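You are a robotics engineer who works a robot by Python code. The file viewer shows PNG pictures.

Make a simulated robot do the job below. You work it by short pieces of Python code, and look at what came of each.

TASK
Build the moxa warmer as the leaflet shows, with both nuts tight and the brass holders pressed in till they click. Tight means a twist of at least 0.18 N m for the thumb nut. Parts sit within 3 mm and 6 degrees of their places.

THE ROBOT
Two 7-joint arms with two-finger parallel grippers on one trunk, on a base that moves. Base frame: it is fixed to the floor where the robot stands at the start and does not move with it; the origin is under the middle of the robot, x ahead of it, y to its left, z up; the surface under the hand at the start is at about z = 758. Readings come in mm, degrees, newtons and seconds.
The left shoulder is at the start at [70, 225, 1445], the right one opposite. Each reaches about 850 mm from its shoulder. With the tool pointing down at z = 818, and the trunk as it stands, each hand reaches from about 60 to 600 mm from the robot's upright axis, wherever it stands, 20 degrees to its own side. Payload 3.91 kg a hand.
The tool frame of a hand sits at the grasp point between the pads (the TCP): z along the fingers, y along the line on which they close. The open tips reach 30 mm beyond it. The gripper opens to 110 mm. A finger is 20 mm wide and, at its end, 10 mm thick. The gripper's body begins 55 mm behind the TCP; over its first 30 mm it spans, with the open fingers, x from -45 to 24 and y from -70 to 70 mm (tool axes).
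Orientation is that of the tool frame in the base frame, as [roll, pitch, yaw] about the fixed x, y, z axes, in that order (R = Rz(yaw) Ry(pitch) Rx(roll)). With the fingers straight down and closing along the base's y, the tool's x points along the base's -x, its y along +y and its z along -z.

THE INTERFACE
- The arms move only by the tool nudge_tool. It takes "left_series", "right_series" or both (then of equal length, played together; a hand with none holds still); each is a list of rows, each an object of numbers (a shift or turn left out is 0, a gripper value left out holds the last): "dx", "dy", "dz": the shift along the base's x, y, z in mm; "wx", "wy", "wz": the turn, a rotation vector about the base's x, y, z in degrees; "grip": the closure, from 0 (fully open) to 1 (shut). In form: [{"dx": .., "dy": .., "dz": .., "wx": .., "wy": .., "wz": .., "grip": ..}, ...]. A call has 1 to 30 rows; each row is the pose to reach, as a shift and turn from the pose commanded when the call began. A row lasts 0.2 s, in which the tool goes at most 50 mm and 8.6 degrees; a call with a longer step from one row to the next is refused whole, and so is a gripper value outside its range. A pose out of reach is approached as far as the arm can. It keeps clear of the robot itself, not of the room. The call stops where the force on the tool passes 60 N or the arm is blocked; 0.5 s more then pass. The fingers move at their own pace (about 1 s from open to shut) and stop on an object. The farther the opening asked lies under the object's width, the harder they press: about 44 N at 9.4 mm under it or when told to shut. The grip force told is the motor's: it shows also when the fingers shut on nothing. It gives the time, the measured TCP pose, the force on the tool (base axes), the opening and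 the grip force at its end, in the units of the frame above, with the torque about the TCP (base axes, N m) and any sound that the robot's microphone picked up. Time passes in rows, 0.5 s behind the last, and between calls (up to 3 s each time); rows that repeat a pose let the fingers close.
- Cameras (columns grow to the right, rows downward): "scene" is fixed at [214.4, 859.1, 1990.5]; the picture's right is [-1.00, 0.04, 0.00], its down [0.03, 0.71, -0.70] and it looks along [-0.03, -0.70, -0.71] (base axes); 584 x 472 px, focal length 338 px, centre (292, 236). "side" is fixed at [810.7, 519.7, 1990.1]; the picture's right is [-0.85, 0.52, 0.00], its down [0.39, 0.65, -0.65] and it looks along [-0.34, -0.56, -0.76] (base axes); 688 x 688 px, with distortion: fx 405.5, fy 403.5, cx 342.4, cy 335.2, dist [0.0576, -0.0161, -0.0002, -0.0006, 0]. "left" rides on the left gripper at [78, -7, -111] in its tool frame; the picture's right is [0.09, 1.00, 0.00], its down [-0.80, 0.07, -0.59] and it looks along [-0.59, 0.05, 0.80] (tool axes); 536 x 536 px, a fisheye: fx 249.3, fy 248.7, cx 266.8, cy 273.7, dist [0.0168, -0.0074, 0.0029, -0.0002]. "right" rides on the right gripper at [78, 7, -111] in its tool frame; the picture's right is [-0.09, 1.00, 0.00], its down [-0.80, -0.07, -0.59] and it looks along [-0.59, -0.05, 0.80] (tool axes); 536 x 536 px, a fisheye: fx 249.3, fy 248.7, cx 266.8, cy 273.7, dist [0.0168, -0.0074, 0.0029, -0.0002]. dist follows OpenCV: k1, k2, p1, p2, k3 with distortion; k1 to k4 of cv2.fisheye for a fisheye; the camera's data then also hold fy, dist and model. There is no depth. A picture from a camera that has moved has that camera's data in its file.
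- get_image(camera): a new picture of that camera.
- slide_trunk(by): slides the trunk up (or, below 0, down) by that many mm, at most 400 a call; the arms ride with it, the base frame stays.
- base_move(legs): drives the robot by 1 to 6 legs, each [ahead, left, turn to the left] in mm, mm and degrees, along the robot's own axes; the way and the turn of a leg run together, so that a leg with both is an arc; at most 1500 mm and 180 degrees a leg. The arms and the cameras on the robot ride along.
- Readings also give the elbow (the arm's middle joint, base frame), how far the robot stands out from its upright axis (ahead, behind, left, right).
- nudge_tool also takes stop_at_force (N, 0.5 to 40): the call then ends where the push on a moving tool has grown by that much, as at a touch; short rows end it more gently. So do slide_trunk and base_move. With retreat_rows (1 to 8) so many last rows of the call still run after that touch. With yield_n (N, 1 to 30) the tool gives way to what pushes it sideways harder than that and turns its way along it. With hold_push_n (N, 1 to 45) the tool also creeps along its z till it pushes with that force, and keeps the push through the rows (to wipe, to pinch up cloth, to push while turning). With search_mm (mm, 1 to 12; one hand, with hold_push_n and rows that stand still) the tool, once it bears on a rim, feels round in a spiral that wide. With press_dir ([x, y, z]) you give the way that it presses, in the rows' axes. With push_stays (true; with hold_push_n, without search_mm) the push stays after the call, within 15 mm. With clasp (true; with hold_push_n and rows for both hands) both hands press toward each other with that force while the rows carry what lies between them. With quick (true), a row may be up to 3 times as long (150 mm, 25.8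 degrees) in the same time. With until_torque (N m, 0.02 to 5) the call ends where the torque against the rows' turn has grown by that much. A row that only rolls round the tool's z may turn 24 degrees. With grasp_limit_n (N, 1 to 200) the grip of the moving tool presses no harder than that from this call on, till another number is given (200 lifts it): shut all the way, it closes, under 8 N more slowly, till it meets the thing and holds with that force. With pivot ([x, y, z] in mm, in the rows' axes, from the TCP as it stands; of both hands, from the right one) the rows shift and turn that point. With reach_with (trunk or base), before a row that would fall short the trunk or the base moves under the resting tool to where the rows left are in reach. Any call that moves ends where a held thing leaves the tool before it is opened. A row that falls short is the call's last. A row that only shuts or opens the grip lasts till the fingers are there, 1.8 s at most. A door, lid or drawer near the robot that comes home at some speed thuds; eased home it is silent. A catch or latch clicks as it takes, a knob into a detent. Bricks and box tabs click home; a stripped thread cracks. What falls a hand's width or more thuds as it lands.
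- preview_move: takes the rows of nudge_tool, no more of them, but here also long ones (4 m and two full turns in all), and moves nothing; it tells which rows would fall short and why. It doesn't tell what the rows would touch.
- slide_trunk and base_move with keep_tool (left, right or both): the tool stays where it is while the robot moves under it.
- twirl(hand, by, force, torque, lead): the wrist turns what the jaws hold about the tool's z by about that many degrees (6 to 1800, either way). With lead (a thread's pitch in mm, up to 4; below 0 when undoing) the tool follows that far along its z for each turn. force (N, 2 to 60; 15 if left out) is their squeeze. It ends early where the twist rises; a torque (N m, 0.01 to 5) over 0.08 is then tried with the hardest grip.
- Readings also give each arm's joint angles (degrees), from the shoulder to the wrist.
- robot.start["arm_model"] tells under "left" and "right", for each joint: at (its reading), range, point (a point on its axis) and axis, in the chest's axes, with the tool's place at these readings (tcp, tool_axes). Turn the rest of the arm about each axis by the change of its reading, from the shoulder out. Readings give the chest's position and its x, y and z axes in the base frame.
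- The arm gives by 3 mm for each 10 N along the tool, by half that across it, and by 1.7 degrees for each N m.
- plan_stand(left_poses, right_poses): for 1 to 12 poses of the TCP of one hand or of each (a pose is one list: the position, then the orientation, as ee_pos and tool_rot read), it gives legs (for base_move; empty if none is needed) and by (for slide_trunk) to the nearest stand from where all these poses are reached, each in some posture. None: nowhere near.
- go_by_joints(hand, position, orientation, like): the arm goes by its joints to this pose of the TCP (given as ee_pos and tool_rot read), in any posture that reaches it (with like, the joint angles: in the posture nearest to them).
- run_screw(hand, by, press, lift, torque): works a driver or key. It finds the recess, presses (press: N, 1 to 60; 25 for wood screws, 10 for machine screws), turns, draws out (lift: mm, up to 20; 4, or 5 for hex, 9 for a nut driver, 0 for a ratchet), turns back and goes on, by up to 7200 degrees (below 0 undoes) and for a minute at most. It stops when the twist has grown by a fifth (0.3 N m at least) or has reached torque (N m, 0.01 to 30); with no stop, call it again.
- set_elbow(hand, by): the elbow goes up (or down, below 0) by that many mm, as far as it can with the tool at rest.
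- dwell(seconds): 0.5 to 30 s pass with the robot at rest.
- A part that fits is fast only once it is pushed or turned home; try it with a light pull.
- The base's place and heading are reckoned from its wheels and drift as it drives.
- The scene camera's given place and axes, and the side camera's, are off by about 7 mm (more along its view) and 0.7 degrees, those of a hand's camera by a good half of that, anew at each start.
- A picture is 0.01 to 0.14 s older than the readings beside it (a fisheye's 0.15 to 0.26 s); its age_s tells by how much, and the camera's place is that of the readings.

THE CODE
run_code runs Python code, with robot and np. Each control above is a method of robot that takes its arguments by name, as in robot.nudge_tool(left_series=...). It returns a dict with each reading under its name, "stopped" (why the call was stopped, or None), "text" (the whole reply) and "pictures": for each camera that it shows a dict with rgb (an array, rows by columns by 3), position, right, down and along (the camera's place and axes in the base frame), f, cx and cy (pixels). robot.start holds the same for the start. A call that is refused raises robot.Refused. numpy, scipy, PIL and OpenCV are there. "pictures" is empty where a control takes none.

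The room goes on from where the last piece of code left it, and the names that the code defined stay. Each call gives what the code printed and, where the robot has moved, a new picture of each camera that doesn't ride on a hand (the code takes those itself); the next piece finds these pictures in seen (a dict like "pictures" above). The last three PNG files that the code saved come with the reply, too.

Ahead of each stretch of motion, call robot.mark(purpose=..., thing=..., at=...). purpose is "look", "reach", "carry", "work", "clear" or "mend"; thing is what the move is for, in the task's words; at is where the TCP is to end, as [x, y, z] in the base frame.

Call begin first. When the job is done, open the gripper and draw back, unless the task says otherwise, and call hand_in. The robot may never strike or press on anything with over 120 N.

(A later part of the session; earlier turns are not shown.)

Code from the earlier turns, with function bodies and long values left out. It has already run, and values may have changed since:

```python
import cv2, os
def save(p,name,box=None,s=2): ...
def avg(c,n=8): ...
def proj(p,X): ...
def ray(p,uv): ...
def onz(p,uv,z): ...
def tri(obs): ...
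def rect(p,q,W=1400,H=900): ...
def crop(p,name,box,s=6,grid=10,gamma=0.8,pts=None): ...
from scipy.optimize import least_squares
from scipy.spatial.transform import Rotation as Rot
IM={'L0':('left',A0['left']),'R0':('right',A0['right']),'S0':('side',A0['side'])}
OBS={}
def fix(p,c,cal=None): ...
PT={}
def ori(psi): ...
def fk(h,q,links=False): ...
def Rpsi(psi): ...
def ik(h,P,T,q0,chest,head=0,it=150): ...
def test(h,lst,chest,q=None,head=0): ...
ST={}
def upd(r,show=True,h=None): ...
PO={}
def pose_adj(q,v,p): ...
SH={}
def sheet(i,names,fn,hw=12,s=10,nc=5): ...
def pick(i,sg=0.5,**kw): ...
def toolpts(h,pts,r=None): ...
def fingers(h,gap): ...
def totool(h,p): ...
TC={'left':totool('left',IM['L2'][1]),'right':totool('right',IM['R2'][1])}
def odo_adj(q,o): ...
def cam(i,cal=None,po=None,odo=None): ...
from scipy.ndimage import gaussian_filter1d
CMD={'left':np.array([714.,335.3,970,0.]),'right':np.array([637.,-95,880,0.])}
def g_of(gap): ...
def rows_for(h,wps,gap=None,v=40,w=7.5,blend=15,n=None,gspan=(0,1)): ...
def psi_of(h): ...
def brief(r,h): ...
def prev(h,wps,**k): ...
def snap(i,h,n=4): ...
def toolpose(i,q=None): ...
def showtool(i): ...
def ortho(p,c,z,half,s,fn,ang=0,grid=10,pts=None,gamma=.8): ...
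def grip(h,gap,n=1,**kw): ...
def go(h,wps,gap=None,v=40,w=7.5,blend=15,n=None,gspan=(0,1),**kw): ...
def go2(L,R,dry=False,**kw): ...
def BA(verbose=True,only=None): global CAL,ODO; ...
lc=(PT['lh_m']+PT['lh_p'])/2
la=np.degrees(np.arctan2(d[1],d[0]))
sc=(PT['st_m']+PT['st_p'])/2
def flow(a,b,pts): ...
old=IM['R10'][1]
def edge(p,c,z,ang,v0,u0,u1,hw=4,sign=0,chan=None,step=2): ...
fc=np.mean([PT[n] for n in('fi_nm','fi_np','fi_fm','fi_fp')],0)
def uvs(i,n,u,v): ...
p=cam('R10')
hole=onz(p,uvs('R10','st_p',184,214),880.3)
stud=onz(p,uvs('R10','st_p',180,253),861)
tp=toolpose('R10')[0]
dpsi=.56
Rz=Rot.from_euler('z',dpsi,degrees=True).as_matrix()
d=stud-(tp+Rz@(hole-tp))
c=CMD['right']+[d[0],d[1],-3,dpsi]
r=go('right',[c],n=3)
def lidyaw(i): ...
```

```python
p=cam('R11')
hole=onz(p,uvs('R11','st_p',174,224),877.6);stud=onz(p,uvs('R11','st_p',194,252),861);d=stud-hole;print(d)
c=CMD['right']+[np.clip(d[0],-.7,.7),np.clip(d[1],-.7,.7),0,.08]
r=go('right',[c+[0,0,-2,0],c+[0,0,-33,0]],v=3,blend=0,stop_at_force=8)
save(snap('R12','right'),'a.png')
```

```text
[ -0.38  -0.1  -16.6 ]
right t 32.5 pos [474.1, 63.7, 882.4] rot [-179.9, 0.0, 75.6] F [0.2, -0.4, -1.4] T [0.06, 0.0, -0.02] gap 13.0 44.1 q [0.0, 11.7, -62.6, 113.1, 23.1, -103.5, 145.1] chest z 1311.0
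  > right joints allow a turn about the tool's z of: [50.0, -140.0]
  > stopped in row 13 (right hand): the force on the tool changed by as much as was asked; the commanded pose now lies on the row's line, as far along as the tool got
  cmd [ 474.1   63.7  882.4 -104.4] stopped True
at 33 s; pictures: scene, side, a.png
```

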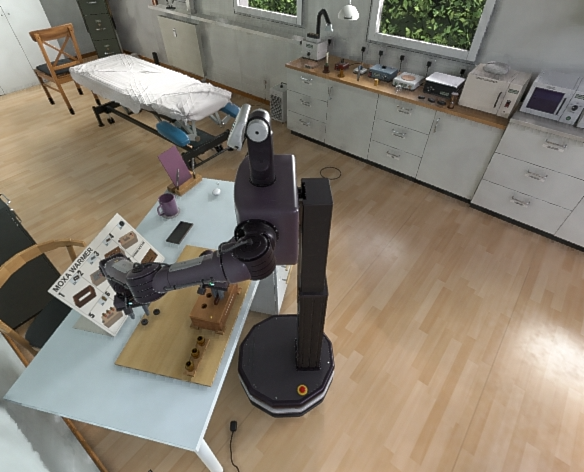

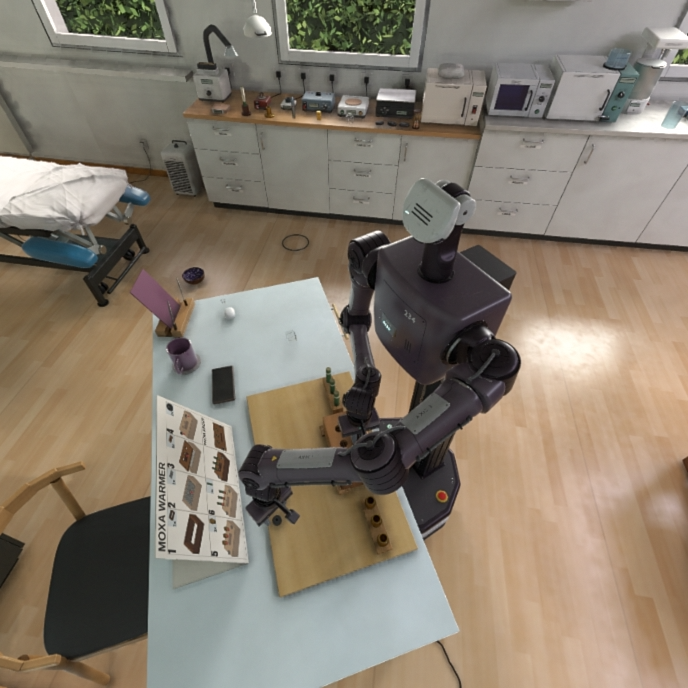

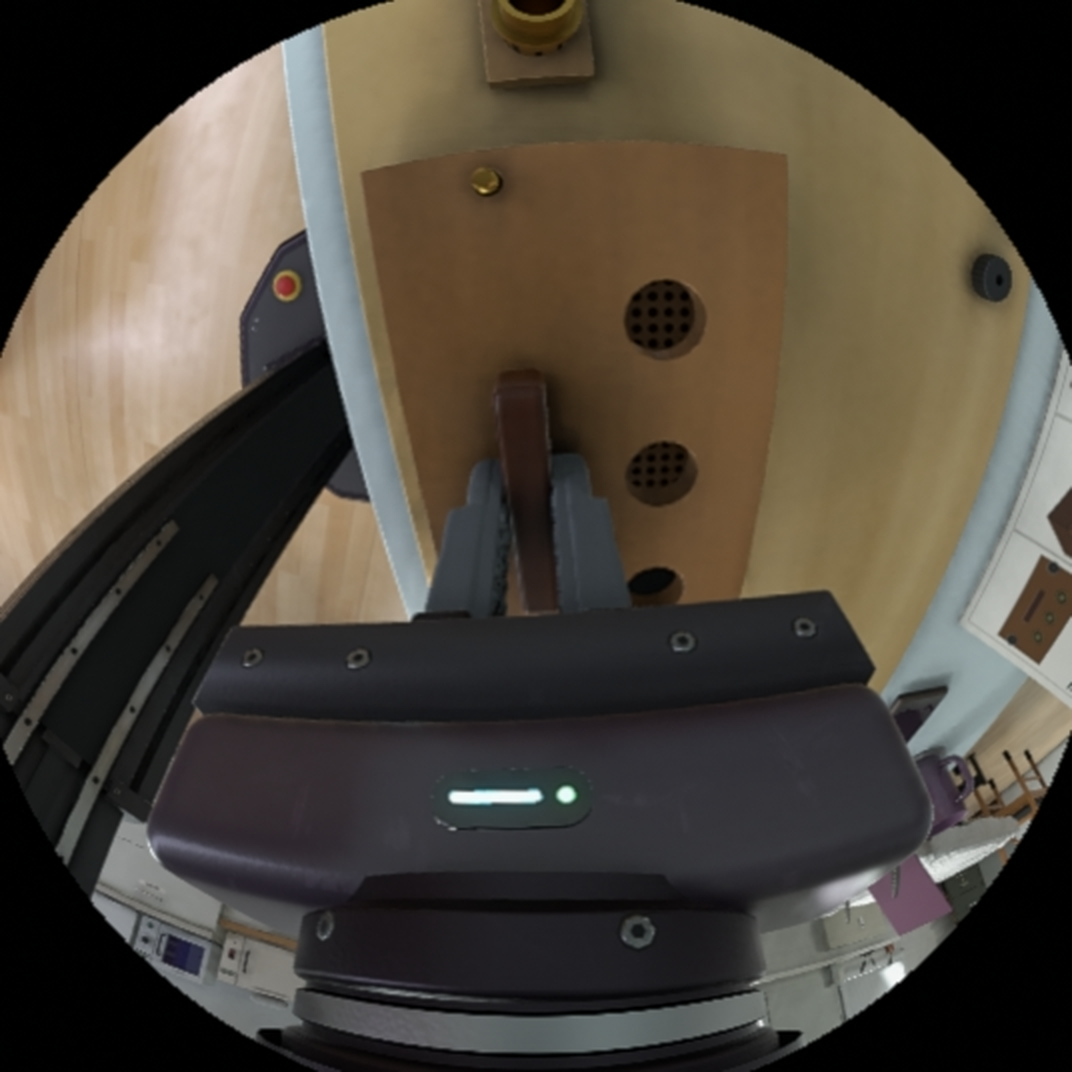

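```python
CMD['right']=np.array([474.4,63.9,882.4,-104.66])
prev('right',[[474.4,63.9,922,-104.66],[600,-70,922,-80],[741,77,880,-50],[741,77,802,-50]])
robot.mark(purpose='clear',thing='lid',at=[600,-70,922])
grip('right',40)
r=go('right',[[474.4,63.9,922,-104.66],[600,-70,922,-80]],blend=8,gap=44)
save(snap('R13','right'),'a.png');snap('L13','left')
sheet('L13','nB mat_fp fo_fp fo_fm'.split(),'b.png',nc=4,hw=20,s=8)
showtool('L13')
```

```text
15 right hand would fall short: row 11, 12, 13, 14, 15 (row 11: the arm would meet the robot's body; short by 30.0 mm and 4.0 degrees; the last pose is in reach with the trunk moved by -400.0 mm; with reach_with the robot looks for a place from which the rows are in reach)
right t 33.5 pos [473.1, 62.5, 884.0] rot [-179.9, 0.0, 75.6] F [-0.1, -0.1, 0.2] T [0.0, -0.01, -0.02] gap 40.3 0.1 q [-0.1, 11.7, -62.5, 113.1, 23.1, -103.5, 144.9] chest z 1311.1
  > left_mean force: [0.15, -0.02, 0.1]
  > right_mean force: [-0.01, -0.03, -0.3]
  > right joints allow a turn about the tool's z of: [50.0, -140.0]
right t 35.6 pos [598.8, -68.1, 920.7] rot [-180.0, 0.0, 100.2] F [-0.5, -0.8, -0.2] T [0.05, 0.01, 0.01] gap 44.4 0.0 q [-2.2, 7.4, -28.1, 114.9, 15.8, -110.1, 93.5] chest z 1311.1
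  > right joints allow a turn about the tool's z of: [100.0, -70.0]
  cmd [600. -70. 922. -80.] stopped False
L13 tool [778.2 123.1 859.1] psi -74.93 zaxis [-0.27  0.36] | read [777.1, 122.5, 858.8] cmd [777.  122.5 860.  -75. ]
at 36 s; pictures: scene, side, a.png, b.png
```

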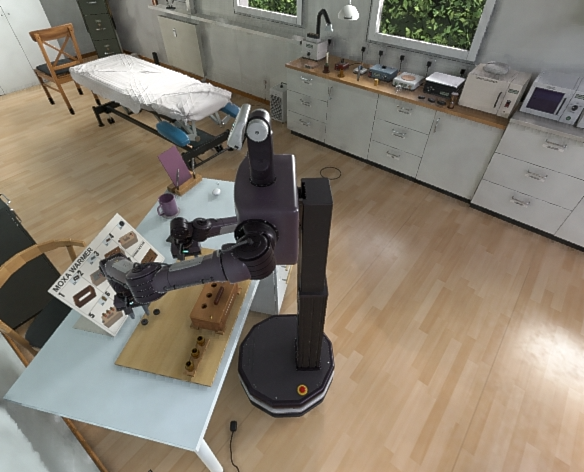

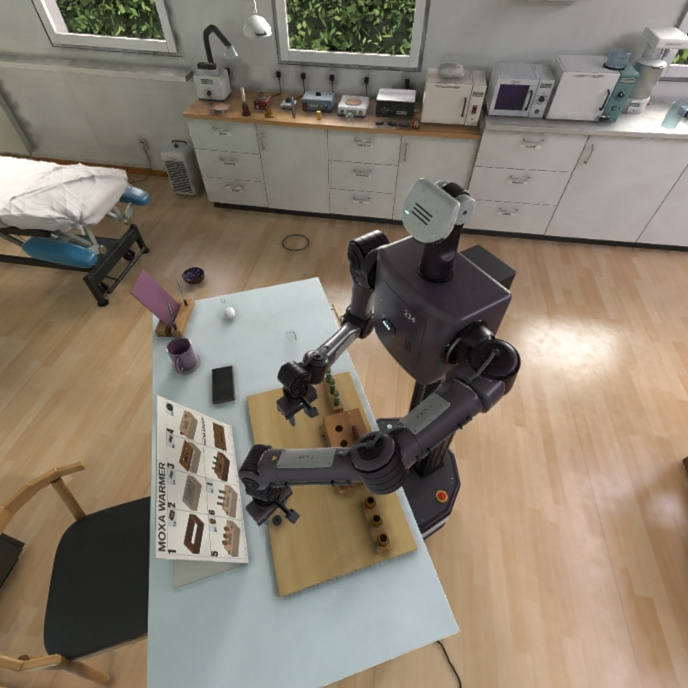

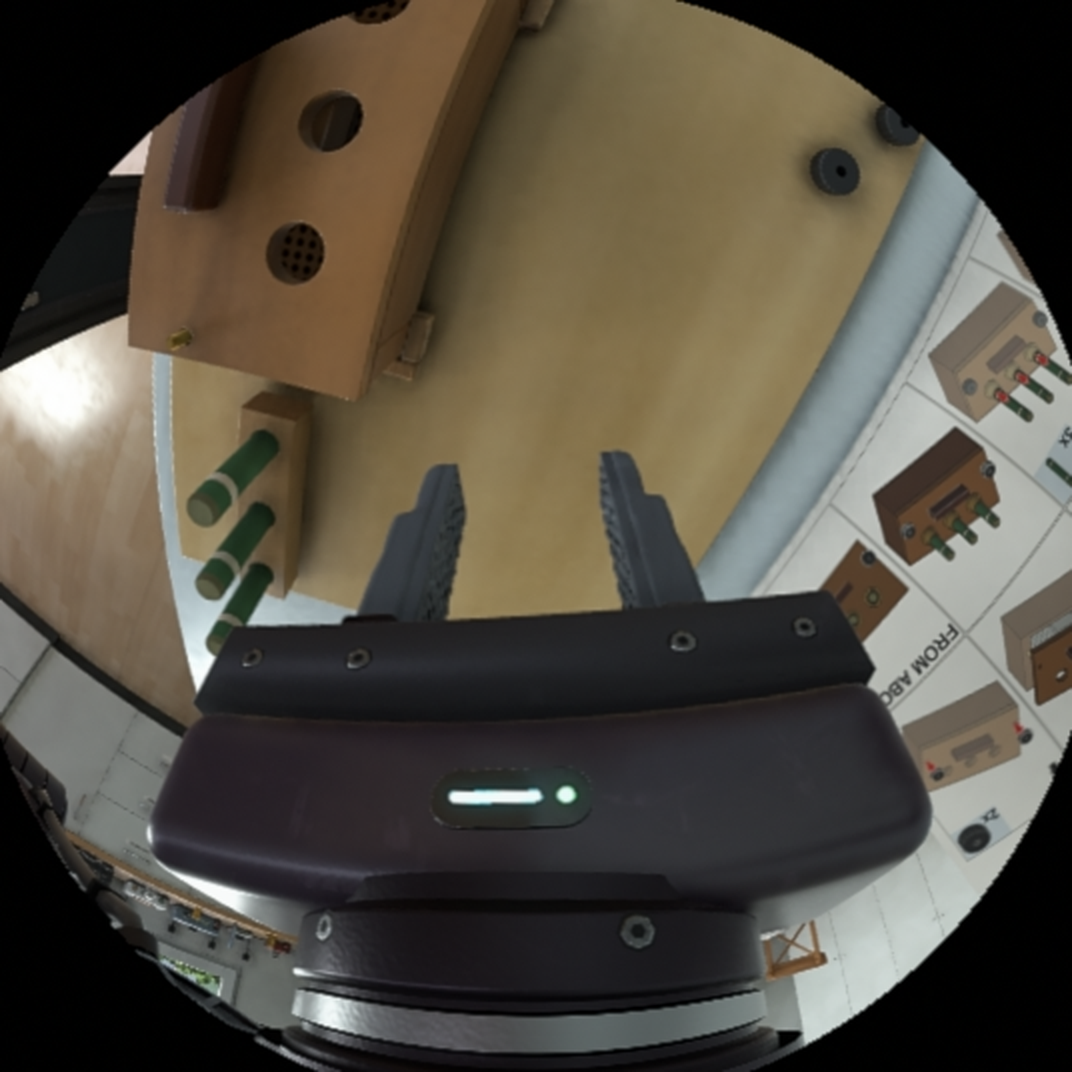

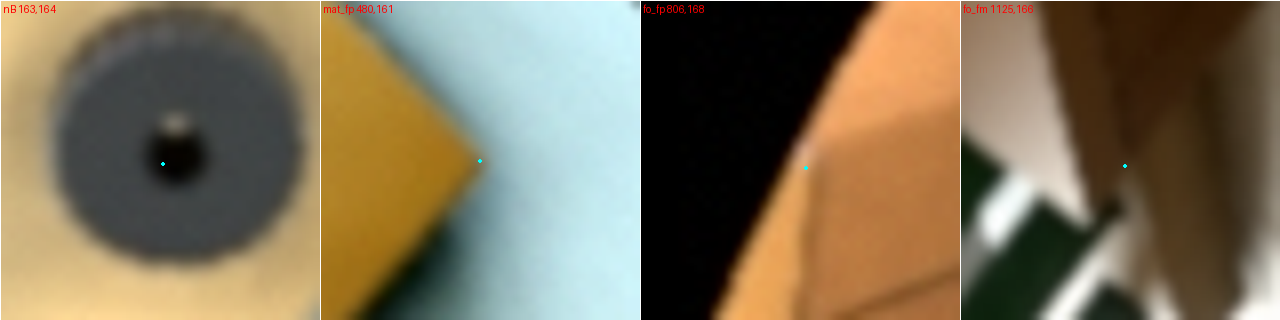

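```python
p=cam('L13');nb=onz(p,uvs('L13','nB',176,150),784.8);tp,R=toolpose('L13');d=nb-tp;print(nb,d)
c=CMD['left']+[d[0],d[1],0,0]
robot.mark(purpose='reach',thing='thumb nut',at=[778,122,803])
r=go('left',[[c[0],c[1],835,c[3]],[c[0],c[1],803.5,c[3]]],v=22,blend=4)
snap('L14','left')
def tcam(i):
    h=IM[i][0];q=fix(TC[h],h);q['rgb']=IM[i][1]['rgb']
    F=np.diag([-1.,1,-1])
    for k in('position','right','down','along'): q[k]=F@q[k]
    return q
showtool('L14')
ortho(tcam('L14'),(0,0),784.8-toolpose('L14')[0][2],(30,40),12,'a.png',grid=5,gamma=.6)
```

```text
[778.36 124.27 784.8 ] [  0.12   1.22 -74.32]
left t 37.6 pos [778.1, 123.9, 800.1] rot [-179.7, -0.3, 105.1] F [-0.6, -0.1, -1.1] T [0.01, 0.0, -0.01] gap 44.1 0.0 q [72.7, 3.6, -116.7, 41.6, -58.8, 7.7, 59.5] chest z 1309.9
  > left joints allow a turn about the tool's z of: [250.0, -250.0]
  cmd [777.12 123.72 803.5  -75.  ] stopped False
L14 tool [777.9 125.6 800. ] psi -74.82 zaxis [-0.34  0.36] | read [778.1, 123.9, 800.1] cmd [777.12 123.72 803.5  -75.  ]
at 38 s; pictures: scene, side, a.png
```

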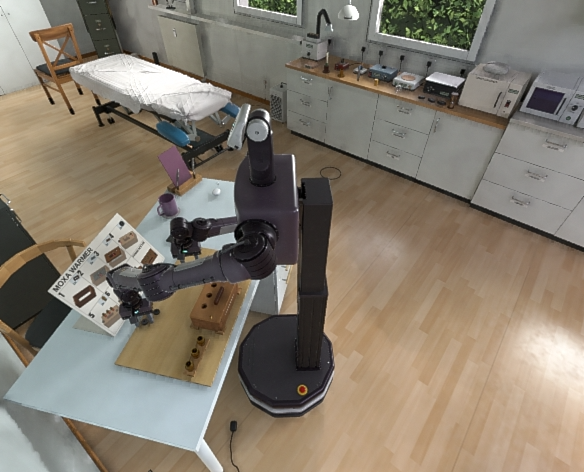

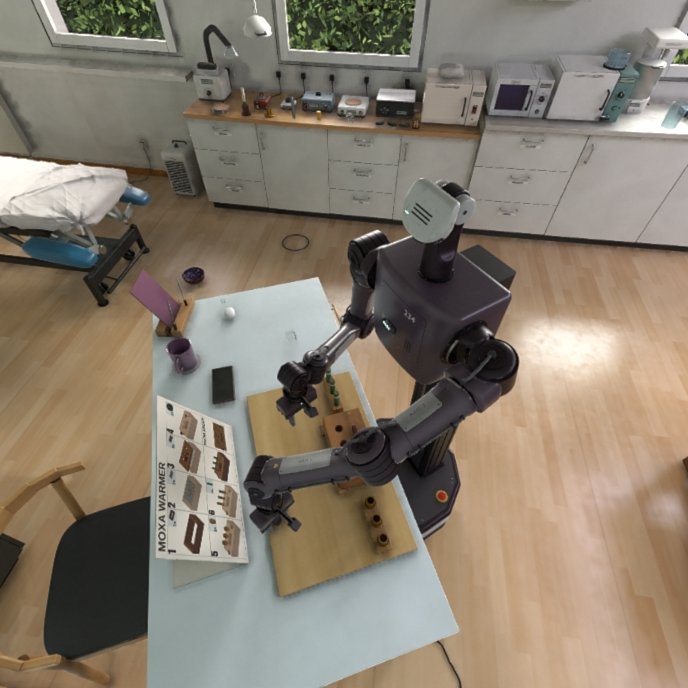

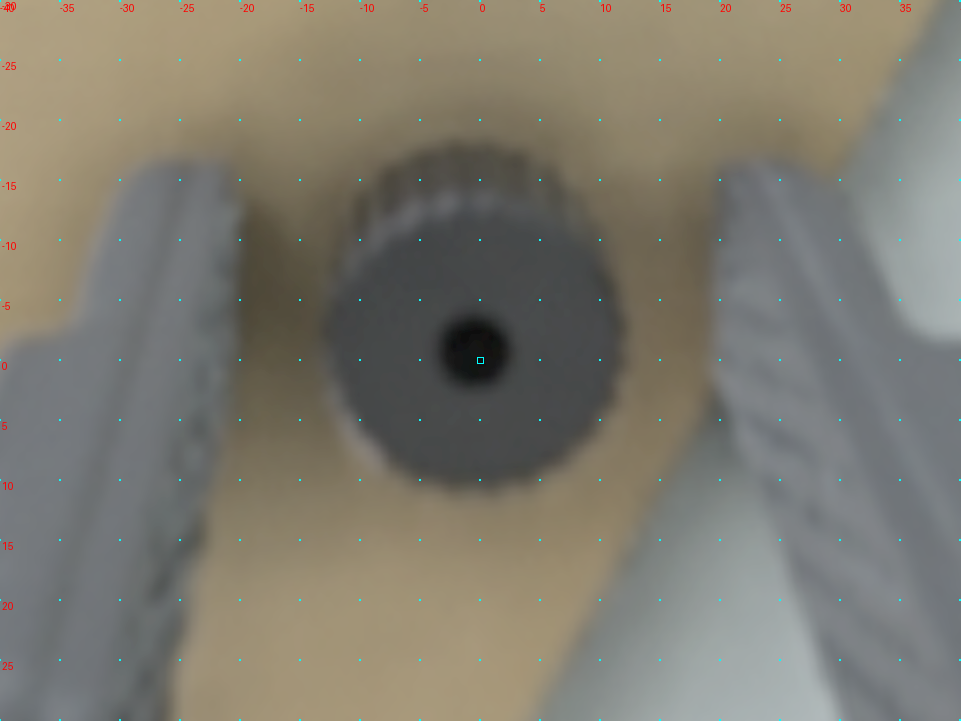

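```python
r=upd(robot.nudge_tool(left_series=[dict(dz=2,grip=1)]*2+[dict(dz=2,grip=1)]*2),False);brief(r,'left');CMD['left'][2]+=2
snap('L15','left');showtool('L15')
ortho(tcam('L15'),(0,0),784.8-toolpose('L15')[0][2],(30,40),12,'a.png',grid=5,gamma=.6)
c=CMD['left']
for ps in (-30,-45,-60):
    prev('left',[[c[0],c[1],850,c[3]],[700,132,915,-65],[495.6,156.8,920,ps],[495.6,156.8,901,ps]])
test('left',[([600,140,915],-50),([496,157,900],-30),([496,157,900],-45)],[217,33,1310],q=ST['left_joint angles'])
```

```text
left t 38.7 pos [778.3, 123.8, 805.2] rot [-179.6, -0.5, 105.0] F [0.1, 0.1, 0.2] T [0.0, -0.02, 0.02] gap 24.6 43.8 q [73.0, 3.7, -116.5, 42.1, -59.2, 7.7, 59.6] chest z 1309.9
  > left_mean force: [-0.12, 0.14, 0.12]
  > right_mean force: [-0.08, 0.03, 0.09]
  > left joints allow a turn about the tool's z of: [250.0, -250.0]
L15 tool [778.2 123.  805.1] psi -74.92 zaxis [-0.5  0.3] | read [778.3, 123.8, 805.2] cmd [777.12 123.72 805.5  -75.  ]
12 every row is in reach
12 every row is in reach
12 every row is in reach
left [600, 140, 915] -50 [  84.   32. -110.  108.  -70.  -11.  115.] 0.0 0.0 [ 543.  402. 1280.]
left [496, 157, 900] -30 [  75.   40. -109.  125.  -73.  -25.  144.] 0.0 0.0 [ 515.  433. 1243.]
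left [496, 157, 900] -45 [  77.   39. -110.  125.  -72.  -25.  129.] 0.0 0.0 [ 518.  431. 1248.]
at 39 s; pictures: scene, side, a.png
```

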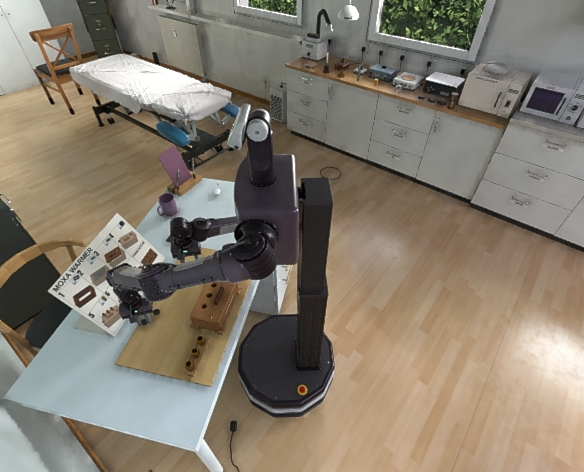

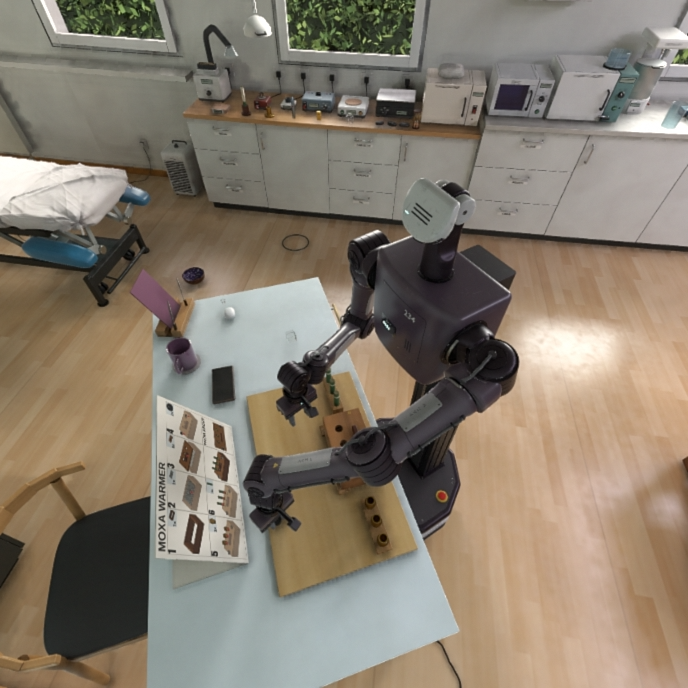

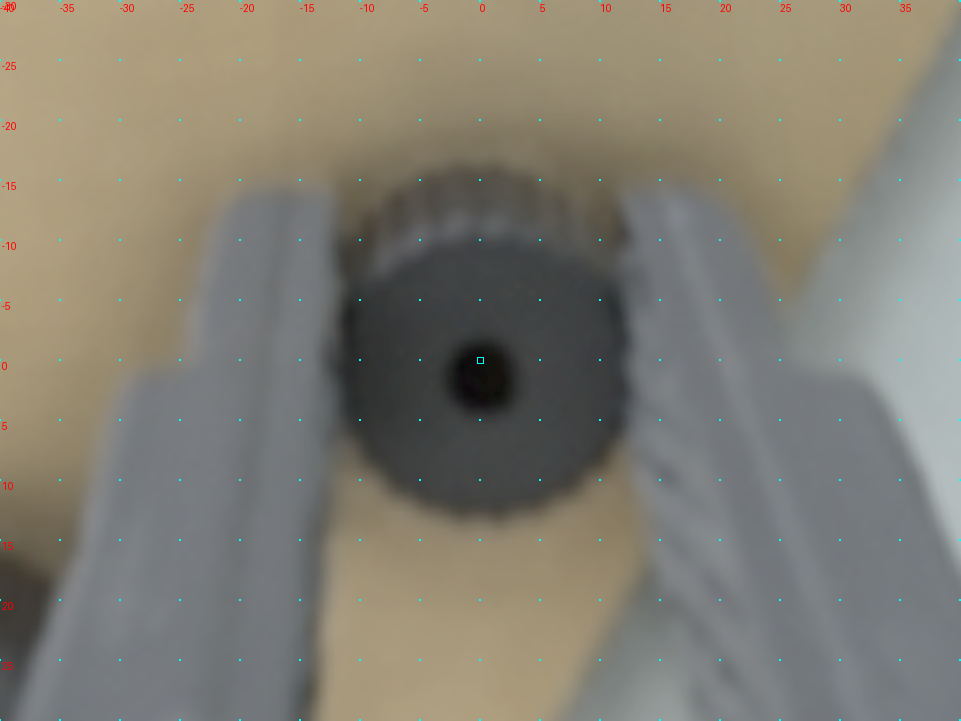

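```python
def rows_for(h,wps,gap=None,v=40,w=7.5,blend=15,n=None,gspan=(0,1)):
    W=np.array([CMD[h]]+[np.array(p,float) for p in wps])
    seg=np.maximum(np.linalg.norm(np.diff(W[:,:3],axis=0),axis=1),np.abs(np.diff(W[:,3]))*v/w)+1e-6
    s=np.r_[0,np.cumsum(seg)];N=600;ss=np.linspace(0,s[-1],N)
    D=np.stack([np.interp(ss,s,W[:,k]) for k in range(4)],1)
    if len(W)>2 and blend:
        sg=blend/s[-1]*N;ext=np.r_[2*D[0]-D[:0:-1],D,2*D[-1]-D[-2::-1]]
        D=gaussian_filter1d(ext,sg,axis=0)[N-1:2*N-1]
    n=n or max(2,int(np.ceil(s[-1]/v+2.6)))
    vel=np.minimum(np.minimum(np.arange(1,n+1)-.3,np.maximum(np.arange(n,0,-1)-1.4,.1))/2.2,1);u=np.cumsum(vel)/vel.sum()
    rows=[]
    for t in u:
        d=np.array([np.interp(t*s[-1],ss,D[:,k]) for k in range(4)])-W[0]
        if t>=1-1e-9: d=W[-1]-W[0]
        row=dict(dx=float(d[0]),dy=float(d[1]),dz=float(d[2]),wz=float(d[3]))
        if gap is not None and t>=gspan[0]: row['grip']=g_of(gap)
        rows.append(row)
    return rows,W[-1]
# lid features in the placed pose
Rl=Rot.from_euler('z',(-14.33+90)-la,degrees=True).as_matrix()
for n in ['lb1','lb2','lb3','lc_np','lc_fp','lc_nm']:
    PT['P'+n]=Rl@(PT[n]-lc)+[sc[0],sc[1],850.3];PT['P'+n][2]=850.3;print(n,PT['P'+n])
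PT['Plc_fm']=PT['Plc_nm']+PT['Plc_fp']-PT['Plc_np']
robot.mark(purpose='carry',thing='thumb nut',at=[496,156.5,895])
c=CMD['left']
r=go('left',[[c[0],c[1],850,c[3]],[700,135,920,-65],[495.8,156.8,934,-30]],blend=10)
save(snap('L16','left'),'a.png')
sheet('L16','st_p Plc_np Plc_fp Plb3 Plb2 h1 h2 h3'.split(),'b.png',nc=4,hw=20,s=8);showtool('L16')
```

```text
lb1 [504.95   3.17 850.3 ]
lb2 [518.17  53.46 850.3 ]
lb3 [530.9  103.65 850.3 ]
lc_np [464.67 174.89 850.3 ]
lc_fp [580.73 145.66 850.3 ]
lc_nm [414.02 -28.24 850.3 ]
left t 42.0 pos [495.9, 157.9, 933.6] rot [-179.6, -0.6, 150.0] F [-0.4, -0.1, 0.6] T [0.05, 0.03, 0.0] gap 24.6 43.7 q [85.4, 39.0, -112.7, 130.4, -72.2, -18.5, 149.2] chest z 1311.4
  > left joints allow a turn about the tool's z of: [330.0, -20.0]
  cmd [495.8 156.8 934.  -30. ] stopped False
L16 tool [497.4 158.8 933.6] psi -29.92 zaxis [-0.7  -0.09] | read [495.9, 157.9, 933.6] cmd [495.8 156.8 934.  -30. ]
at 42 s; pictures: scene, side, a.png, b.png
```

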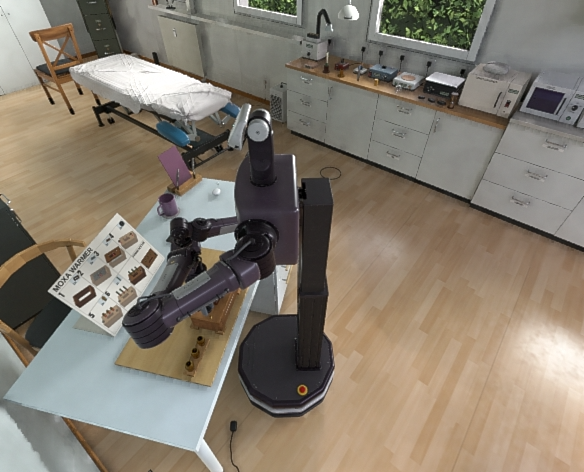

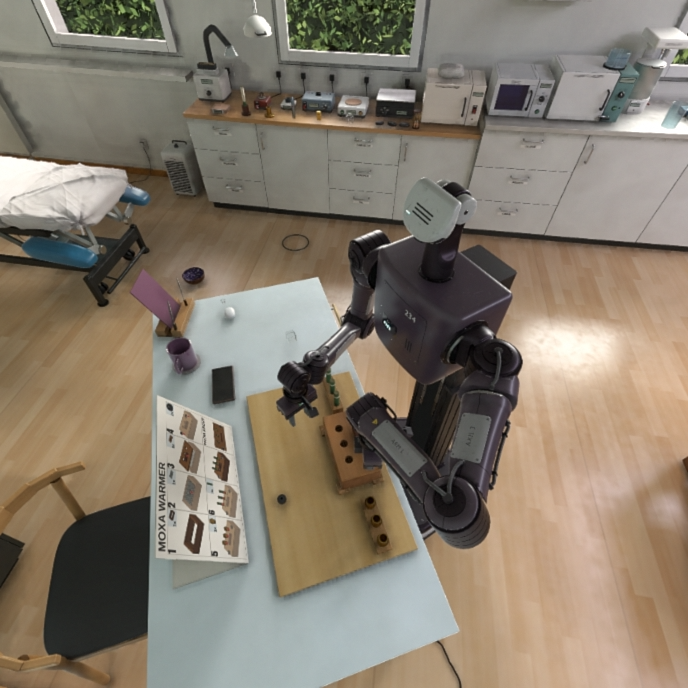

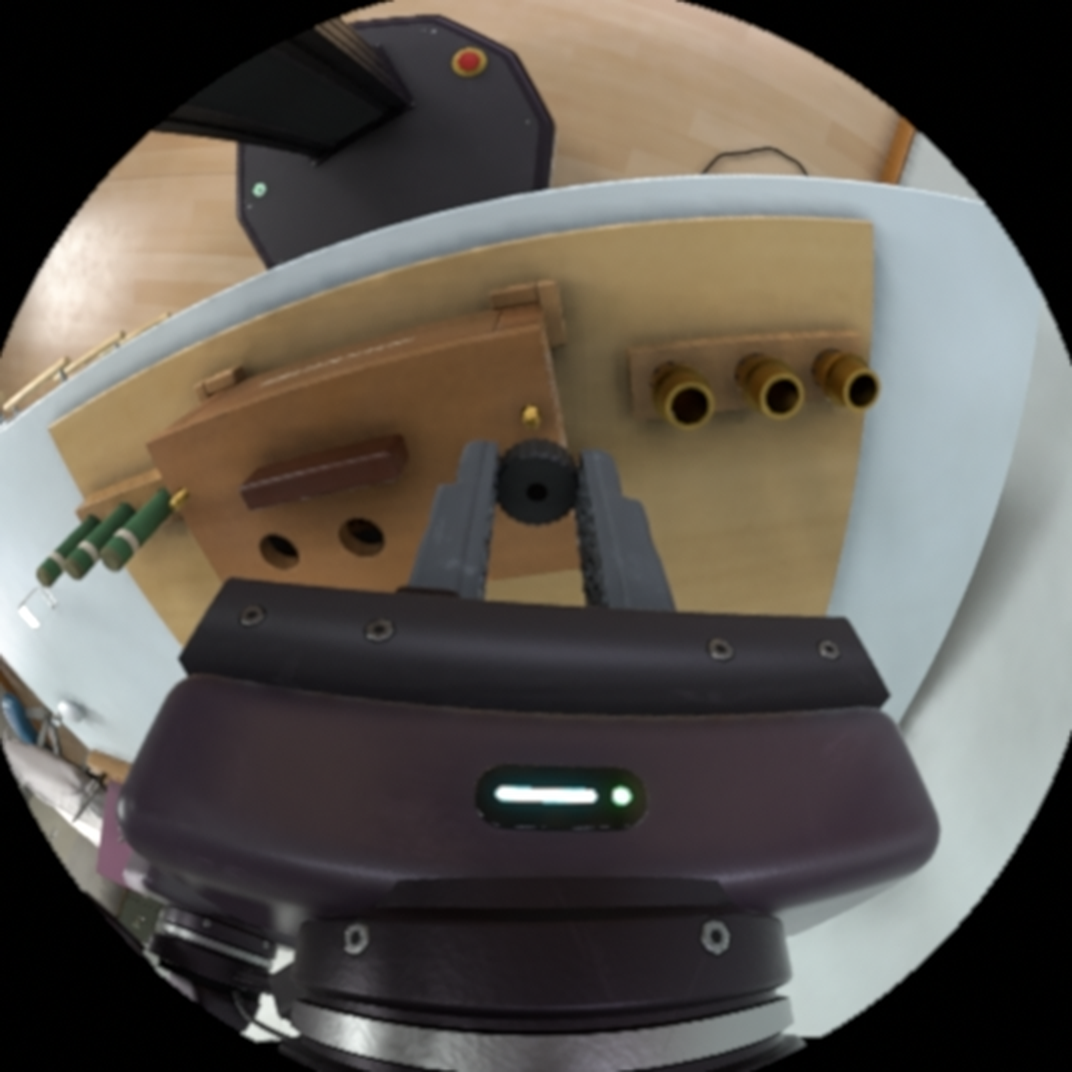

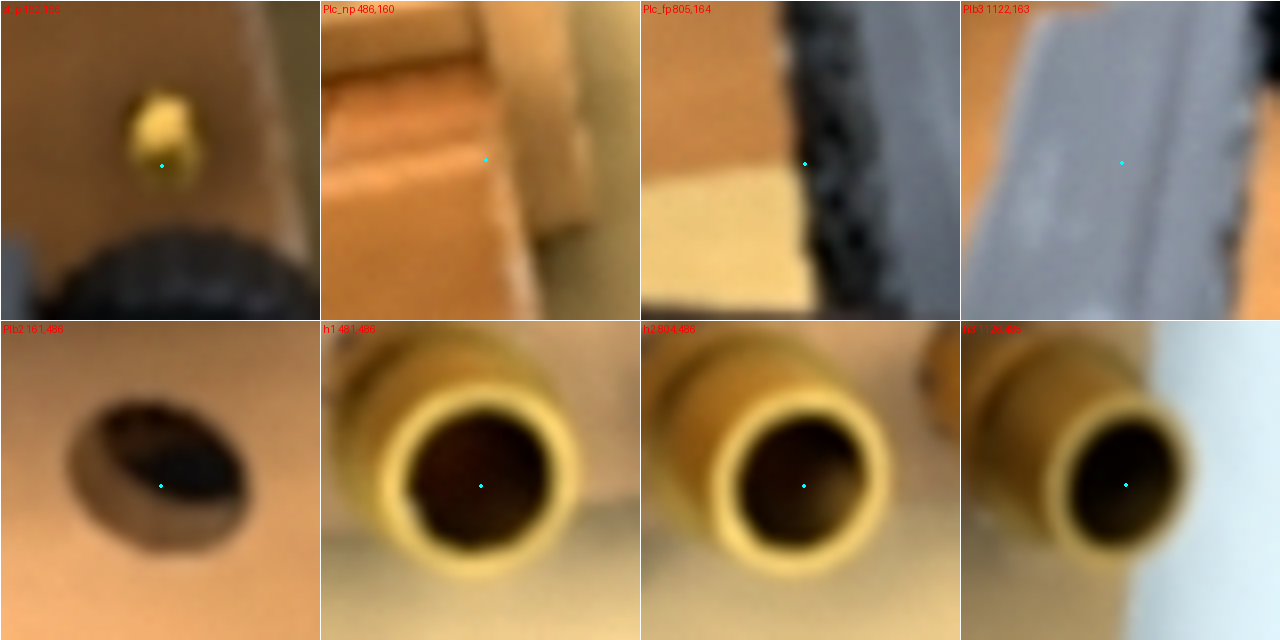

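```python
pick('L16',st_p=(163,165),Plc_np=(490,150),Plb2=(159,477),h1=(481,479),h2=(801,484),h3=(1122,482))
def resect(i):
    o=OBS[i];ns=list(o)
    def f(v):
        e=(proj(cam(i,po={i:v}),np.array([PT[n] for n in ns]))-np.array([o[n][:2] for n in ns]))/np.array([[o[n][2]] for n in ns])
        return np.r_[e.ravel(),v/[2,2,1.5,.2,.2,.3]]
    s=least_squares(f,np.zeros(6));PO[i]=s.x;print('resect',s.x,dict(zip(ns,(s.fun[:-6].reshape(-1,2)*.5).round(1).tolist())))
    return showtool(i)
t=resect('L16')
ortho(tcam('L16'),(0,0),-19.5,(30,40),12,'a.png',grid=5,gamma=.6)
```

```text
resect [ 0.13 -0.64  0.41  0.04 -0.08  0.17] {'st_p': [-0.0, -0.7], 'Plc_np': [-0.3, 0.5], 'Plb2': [0.1, 0.2], 'h1': [-0.0, 0.3], 'h2': [0.1, -0.2], 'h3': [0.2, 0.1]}
L16 tool [497.8 158.5 934.1] psi -29.75 zaxis [-0.62 -0.04] | read [495.9, 157.9, 933.6] cmd [495.8 156.8 934.  -30. ]
at 42 s; pictures: a.png
```

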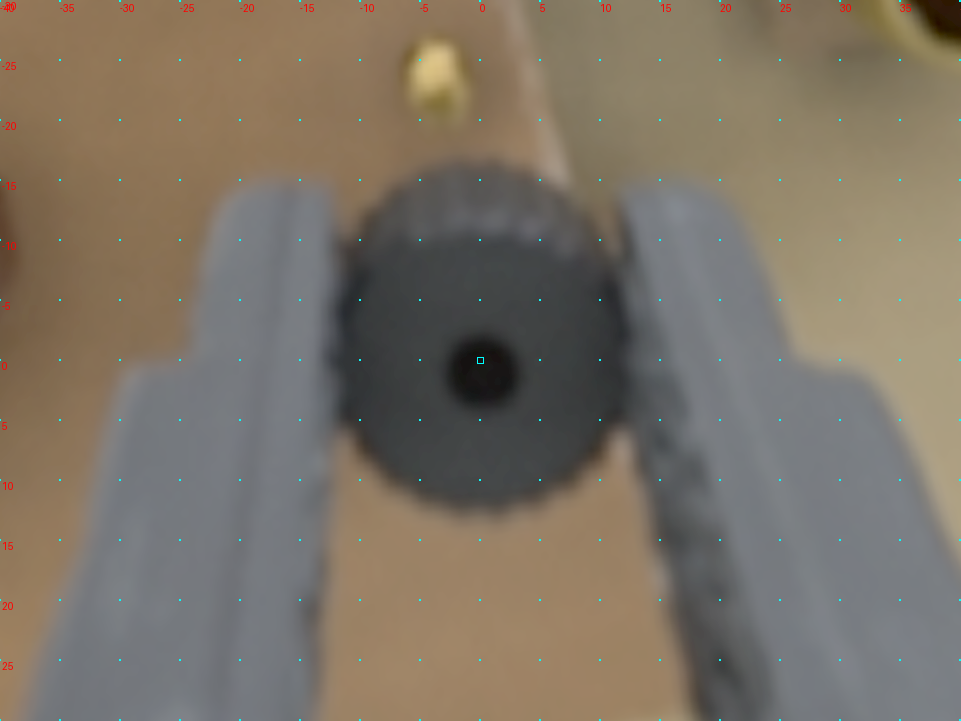

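```python
def go(h,wps,gap=None,v=40,w=7.5,blend=15,n=None,gspan=(0,1),tilt=None,**kw):
    rows,end=rows_for(h,wps,gap,v,w,blend,n,gspan)
    if tilt is not None:
        for k,row in enumerate(rows):
            f=min(1,(k+1)/max(1,len(rows)-1))
            rv=(Rot.from_rotvec([tilt[0]*f,tilt[1]*f,0],degrees=True)*Rot.from_euler('z',row['wz'],degrees=True)).as_rotvec(degrees=True)
            row['wx'],row['wy'],row['wz']=map(float,rv)
    t=robot.preview_move(**{h+'_series':rows})['text']
    if 'every row is in reach' not in t: raise RuntimeError(t)
    r=upd(robot.nudge_tool(**{h+'_series':rows},**kw),False);brief(r,h)
    if 'out of reach' in r['text']: r['stopped']=r['stopped'] or 'short'
    if not r['stopped']: CMD[h]=end.copy()
    elif 'stop_at_force' in kw: CMD[h]=end.copy();CMD[h][2]=r[h+'_ee_pos'][2]
    else: CMD[h]=np.r_[r[h+'_ee_pos'],psi_of(h)]
    print('  cmd',CMD[h],'stopped',bool(r['stopped']));return r
c=CMD['left']+[-2.6,-1.8,0,0];c[2]=903
r=go('left',[c],v=15,tilt=(0,-.6))
snap('L17','left')
sheet('L17','Plc_np Plb2 Plb1 h1 h2 h3 mat_np st_m'.split(),'b.png',nc=4,hw=20,s=8);showtool('L17')
```

```text
left t 43.3 pos [493.5, 154.7, 903.3] rot [-179.8, 0.2, 150.1] F [-0.5, 0.5, -0.2] T [0.0, 0.01, 0.01] gap 24.6 43.6 q [81.1, 37.6, -115.1, 127.0, -68.7, -23.8, 146.6] chest z 1311.4
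  > left joints allow a turn about the tool's z of: [330.0, -30.0]
  cmd [493.2 155.  903.  -30. ] stopped False
L17 tool [494.4 155.4 903.7] psi -29.9 zaxis [ 0.04 -0.26] | read [493.5, 154.7, 903.3] cmd [493.2 155.  903.  -30. ]
at 43 s; pictures: scene, side, b.png
```

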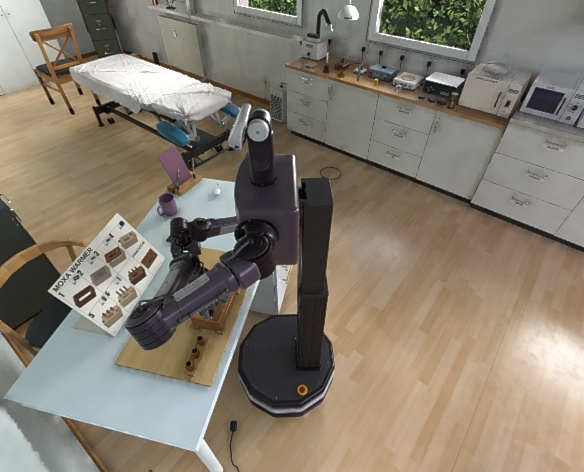

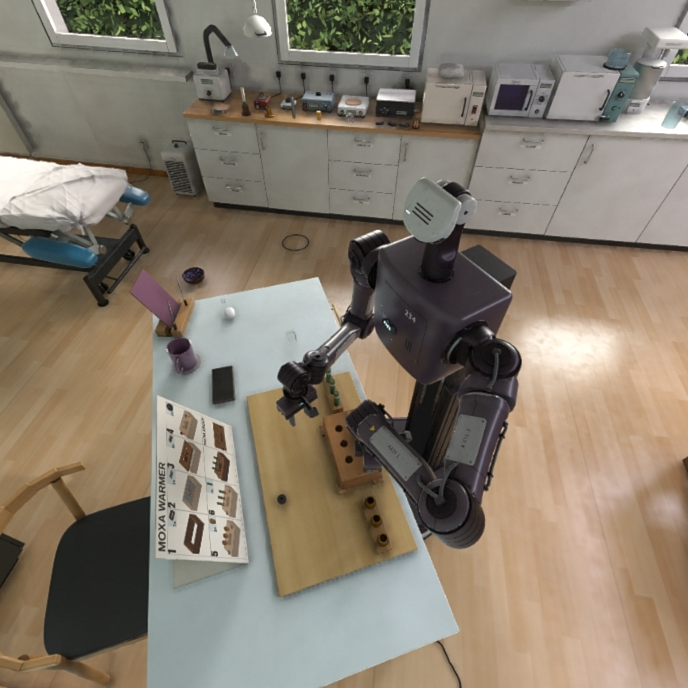

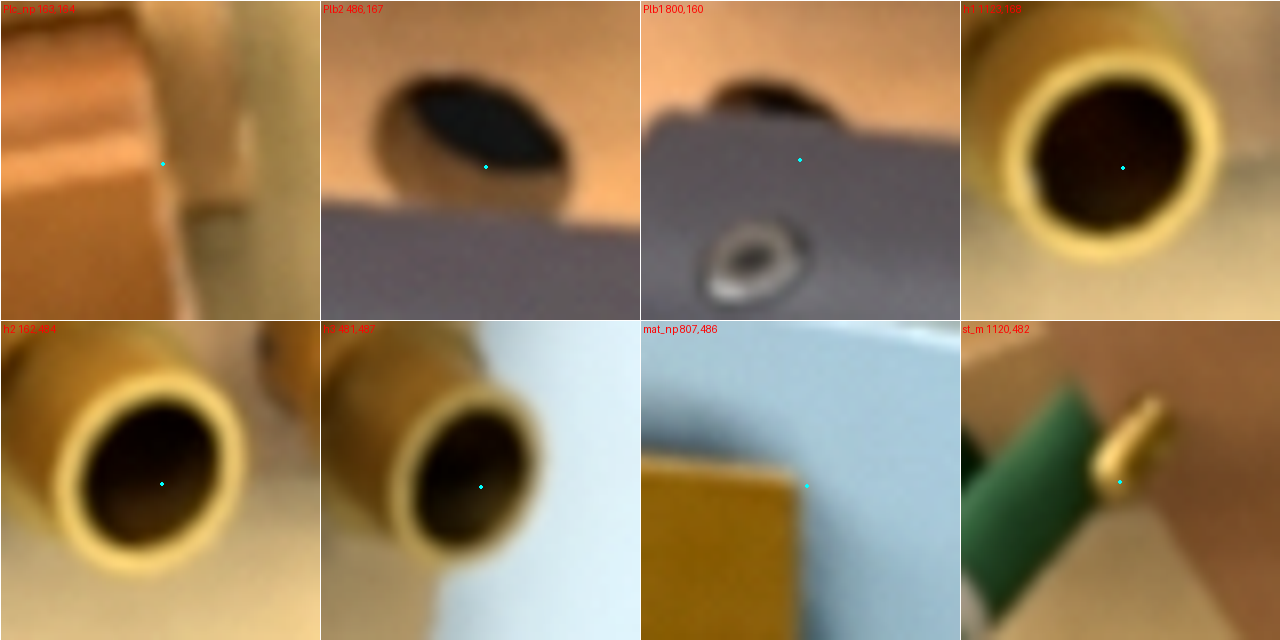

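```python
pick('L17',Plc_np=(159,152),Plb2=(474,154),h1=(1112,156),h2=(150,474),h3=(470,477),mat_np=(800,476),st_m=(1112,484))
t=resect('L17')
d=np.array([495.2,156.7])-t[:2];print(d)
if np.hypot(*d)<2:
    c=CMD['left']+[d[0],d[1],0,0]
    r=go('left',[c+[0,0,-2,0],c+[0,0,-15,0]],v=2,blend=0,stop_at_force=4)
    snap('L18','left');save(IM['L18'][1],'a.png')
    sheet('L18','Plc_np Plb2 Plb1 h1 h2 h3 mat_np st_m'.split(),'b.png',nc=4,hw=20,s=8);showtool('L18')
```

```text
resect [ 0.48 -0.21  0.32  0.18 -0.21  0.05] {'Plc_np': [-0.7, 0.1], 'Plb2': [0.5, 0.7], 'h1': [0.3, 0.2], 'h2': [0.3, -0.1], 'h3': [0.2, -0.0], 'mat_np': [-0.3, 0.1], 'st_m': [-0.1, -0.9]}
L17 tool [495.3 155.6 904.2] psi -29.85 zaxis [ 0.25 -0.08] | read [493.5, 154.7, 903.3] cmd [493.2 155.  903.  -30. ]
[-0.1   1.07]
left t 44.9 pos [493.7, 155.4, 897.7] rot [-179.8, 0.1, 150.1] F [-0.5, 0.0, -0.6] T [0.0, 0.01, 0.01] gap 24.6 44.6 q [80.5, 37.7, -115.3, 126.3, -68.2, -24.4, 145.7] chest z 1311.3
  > left joints allow a turn about the tool's z of: [330.0, -30.0]
  > stopped in row 6 (left hand): the force on the tool changed by as much as was asked; the commanded pose now lies on the row's line, as far along as the tool got
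  cmd [493.1  156.07 897.7  -30.  ] stopped True
L18 tool [495.7 156.2 898.5] psi -29.97 zaxis [ 0.05 -0.22] | read [493.7, 155.4, 897.7] cmd [493.1  156.07 897.7  -30.  ]
at 45 s; pictures: scene, side, a.png, b.png
```

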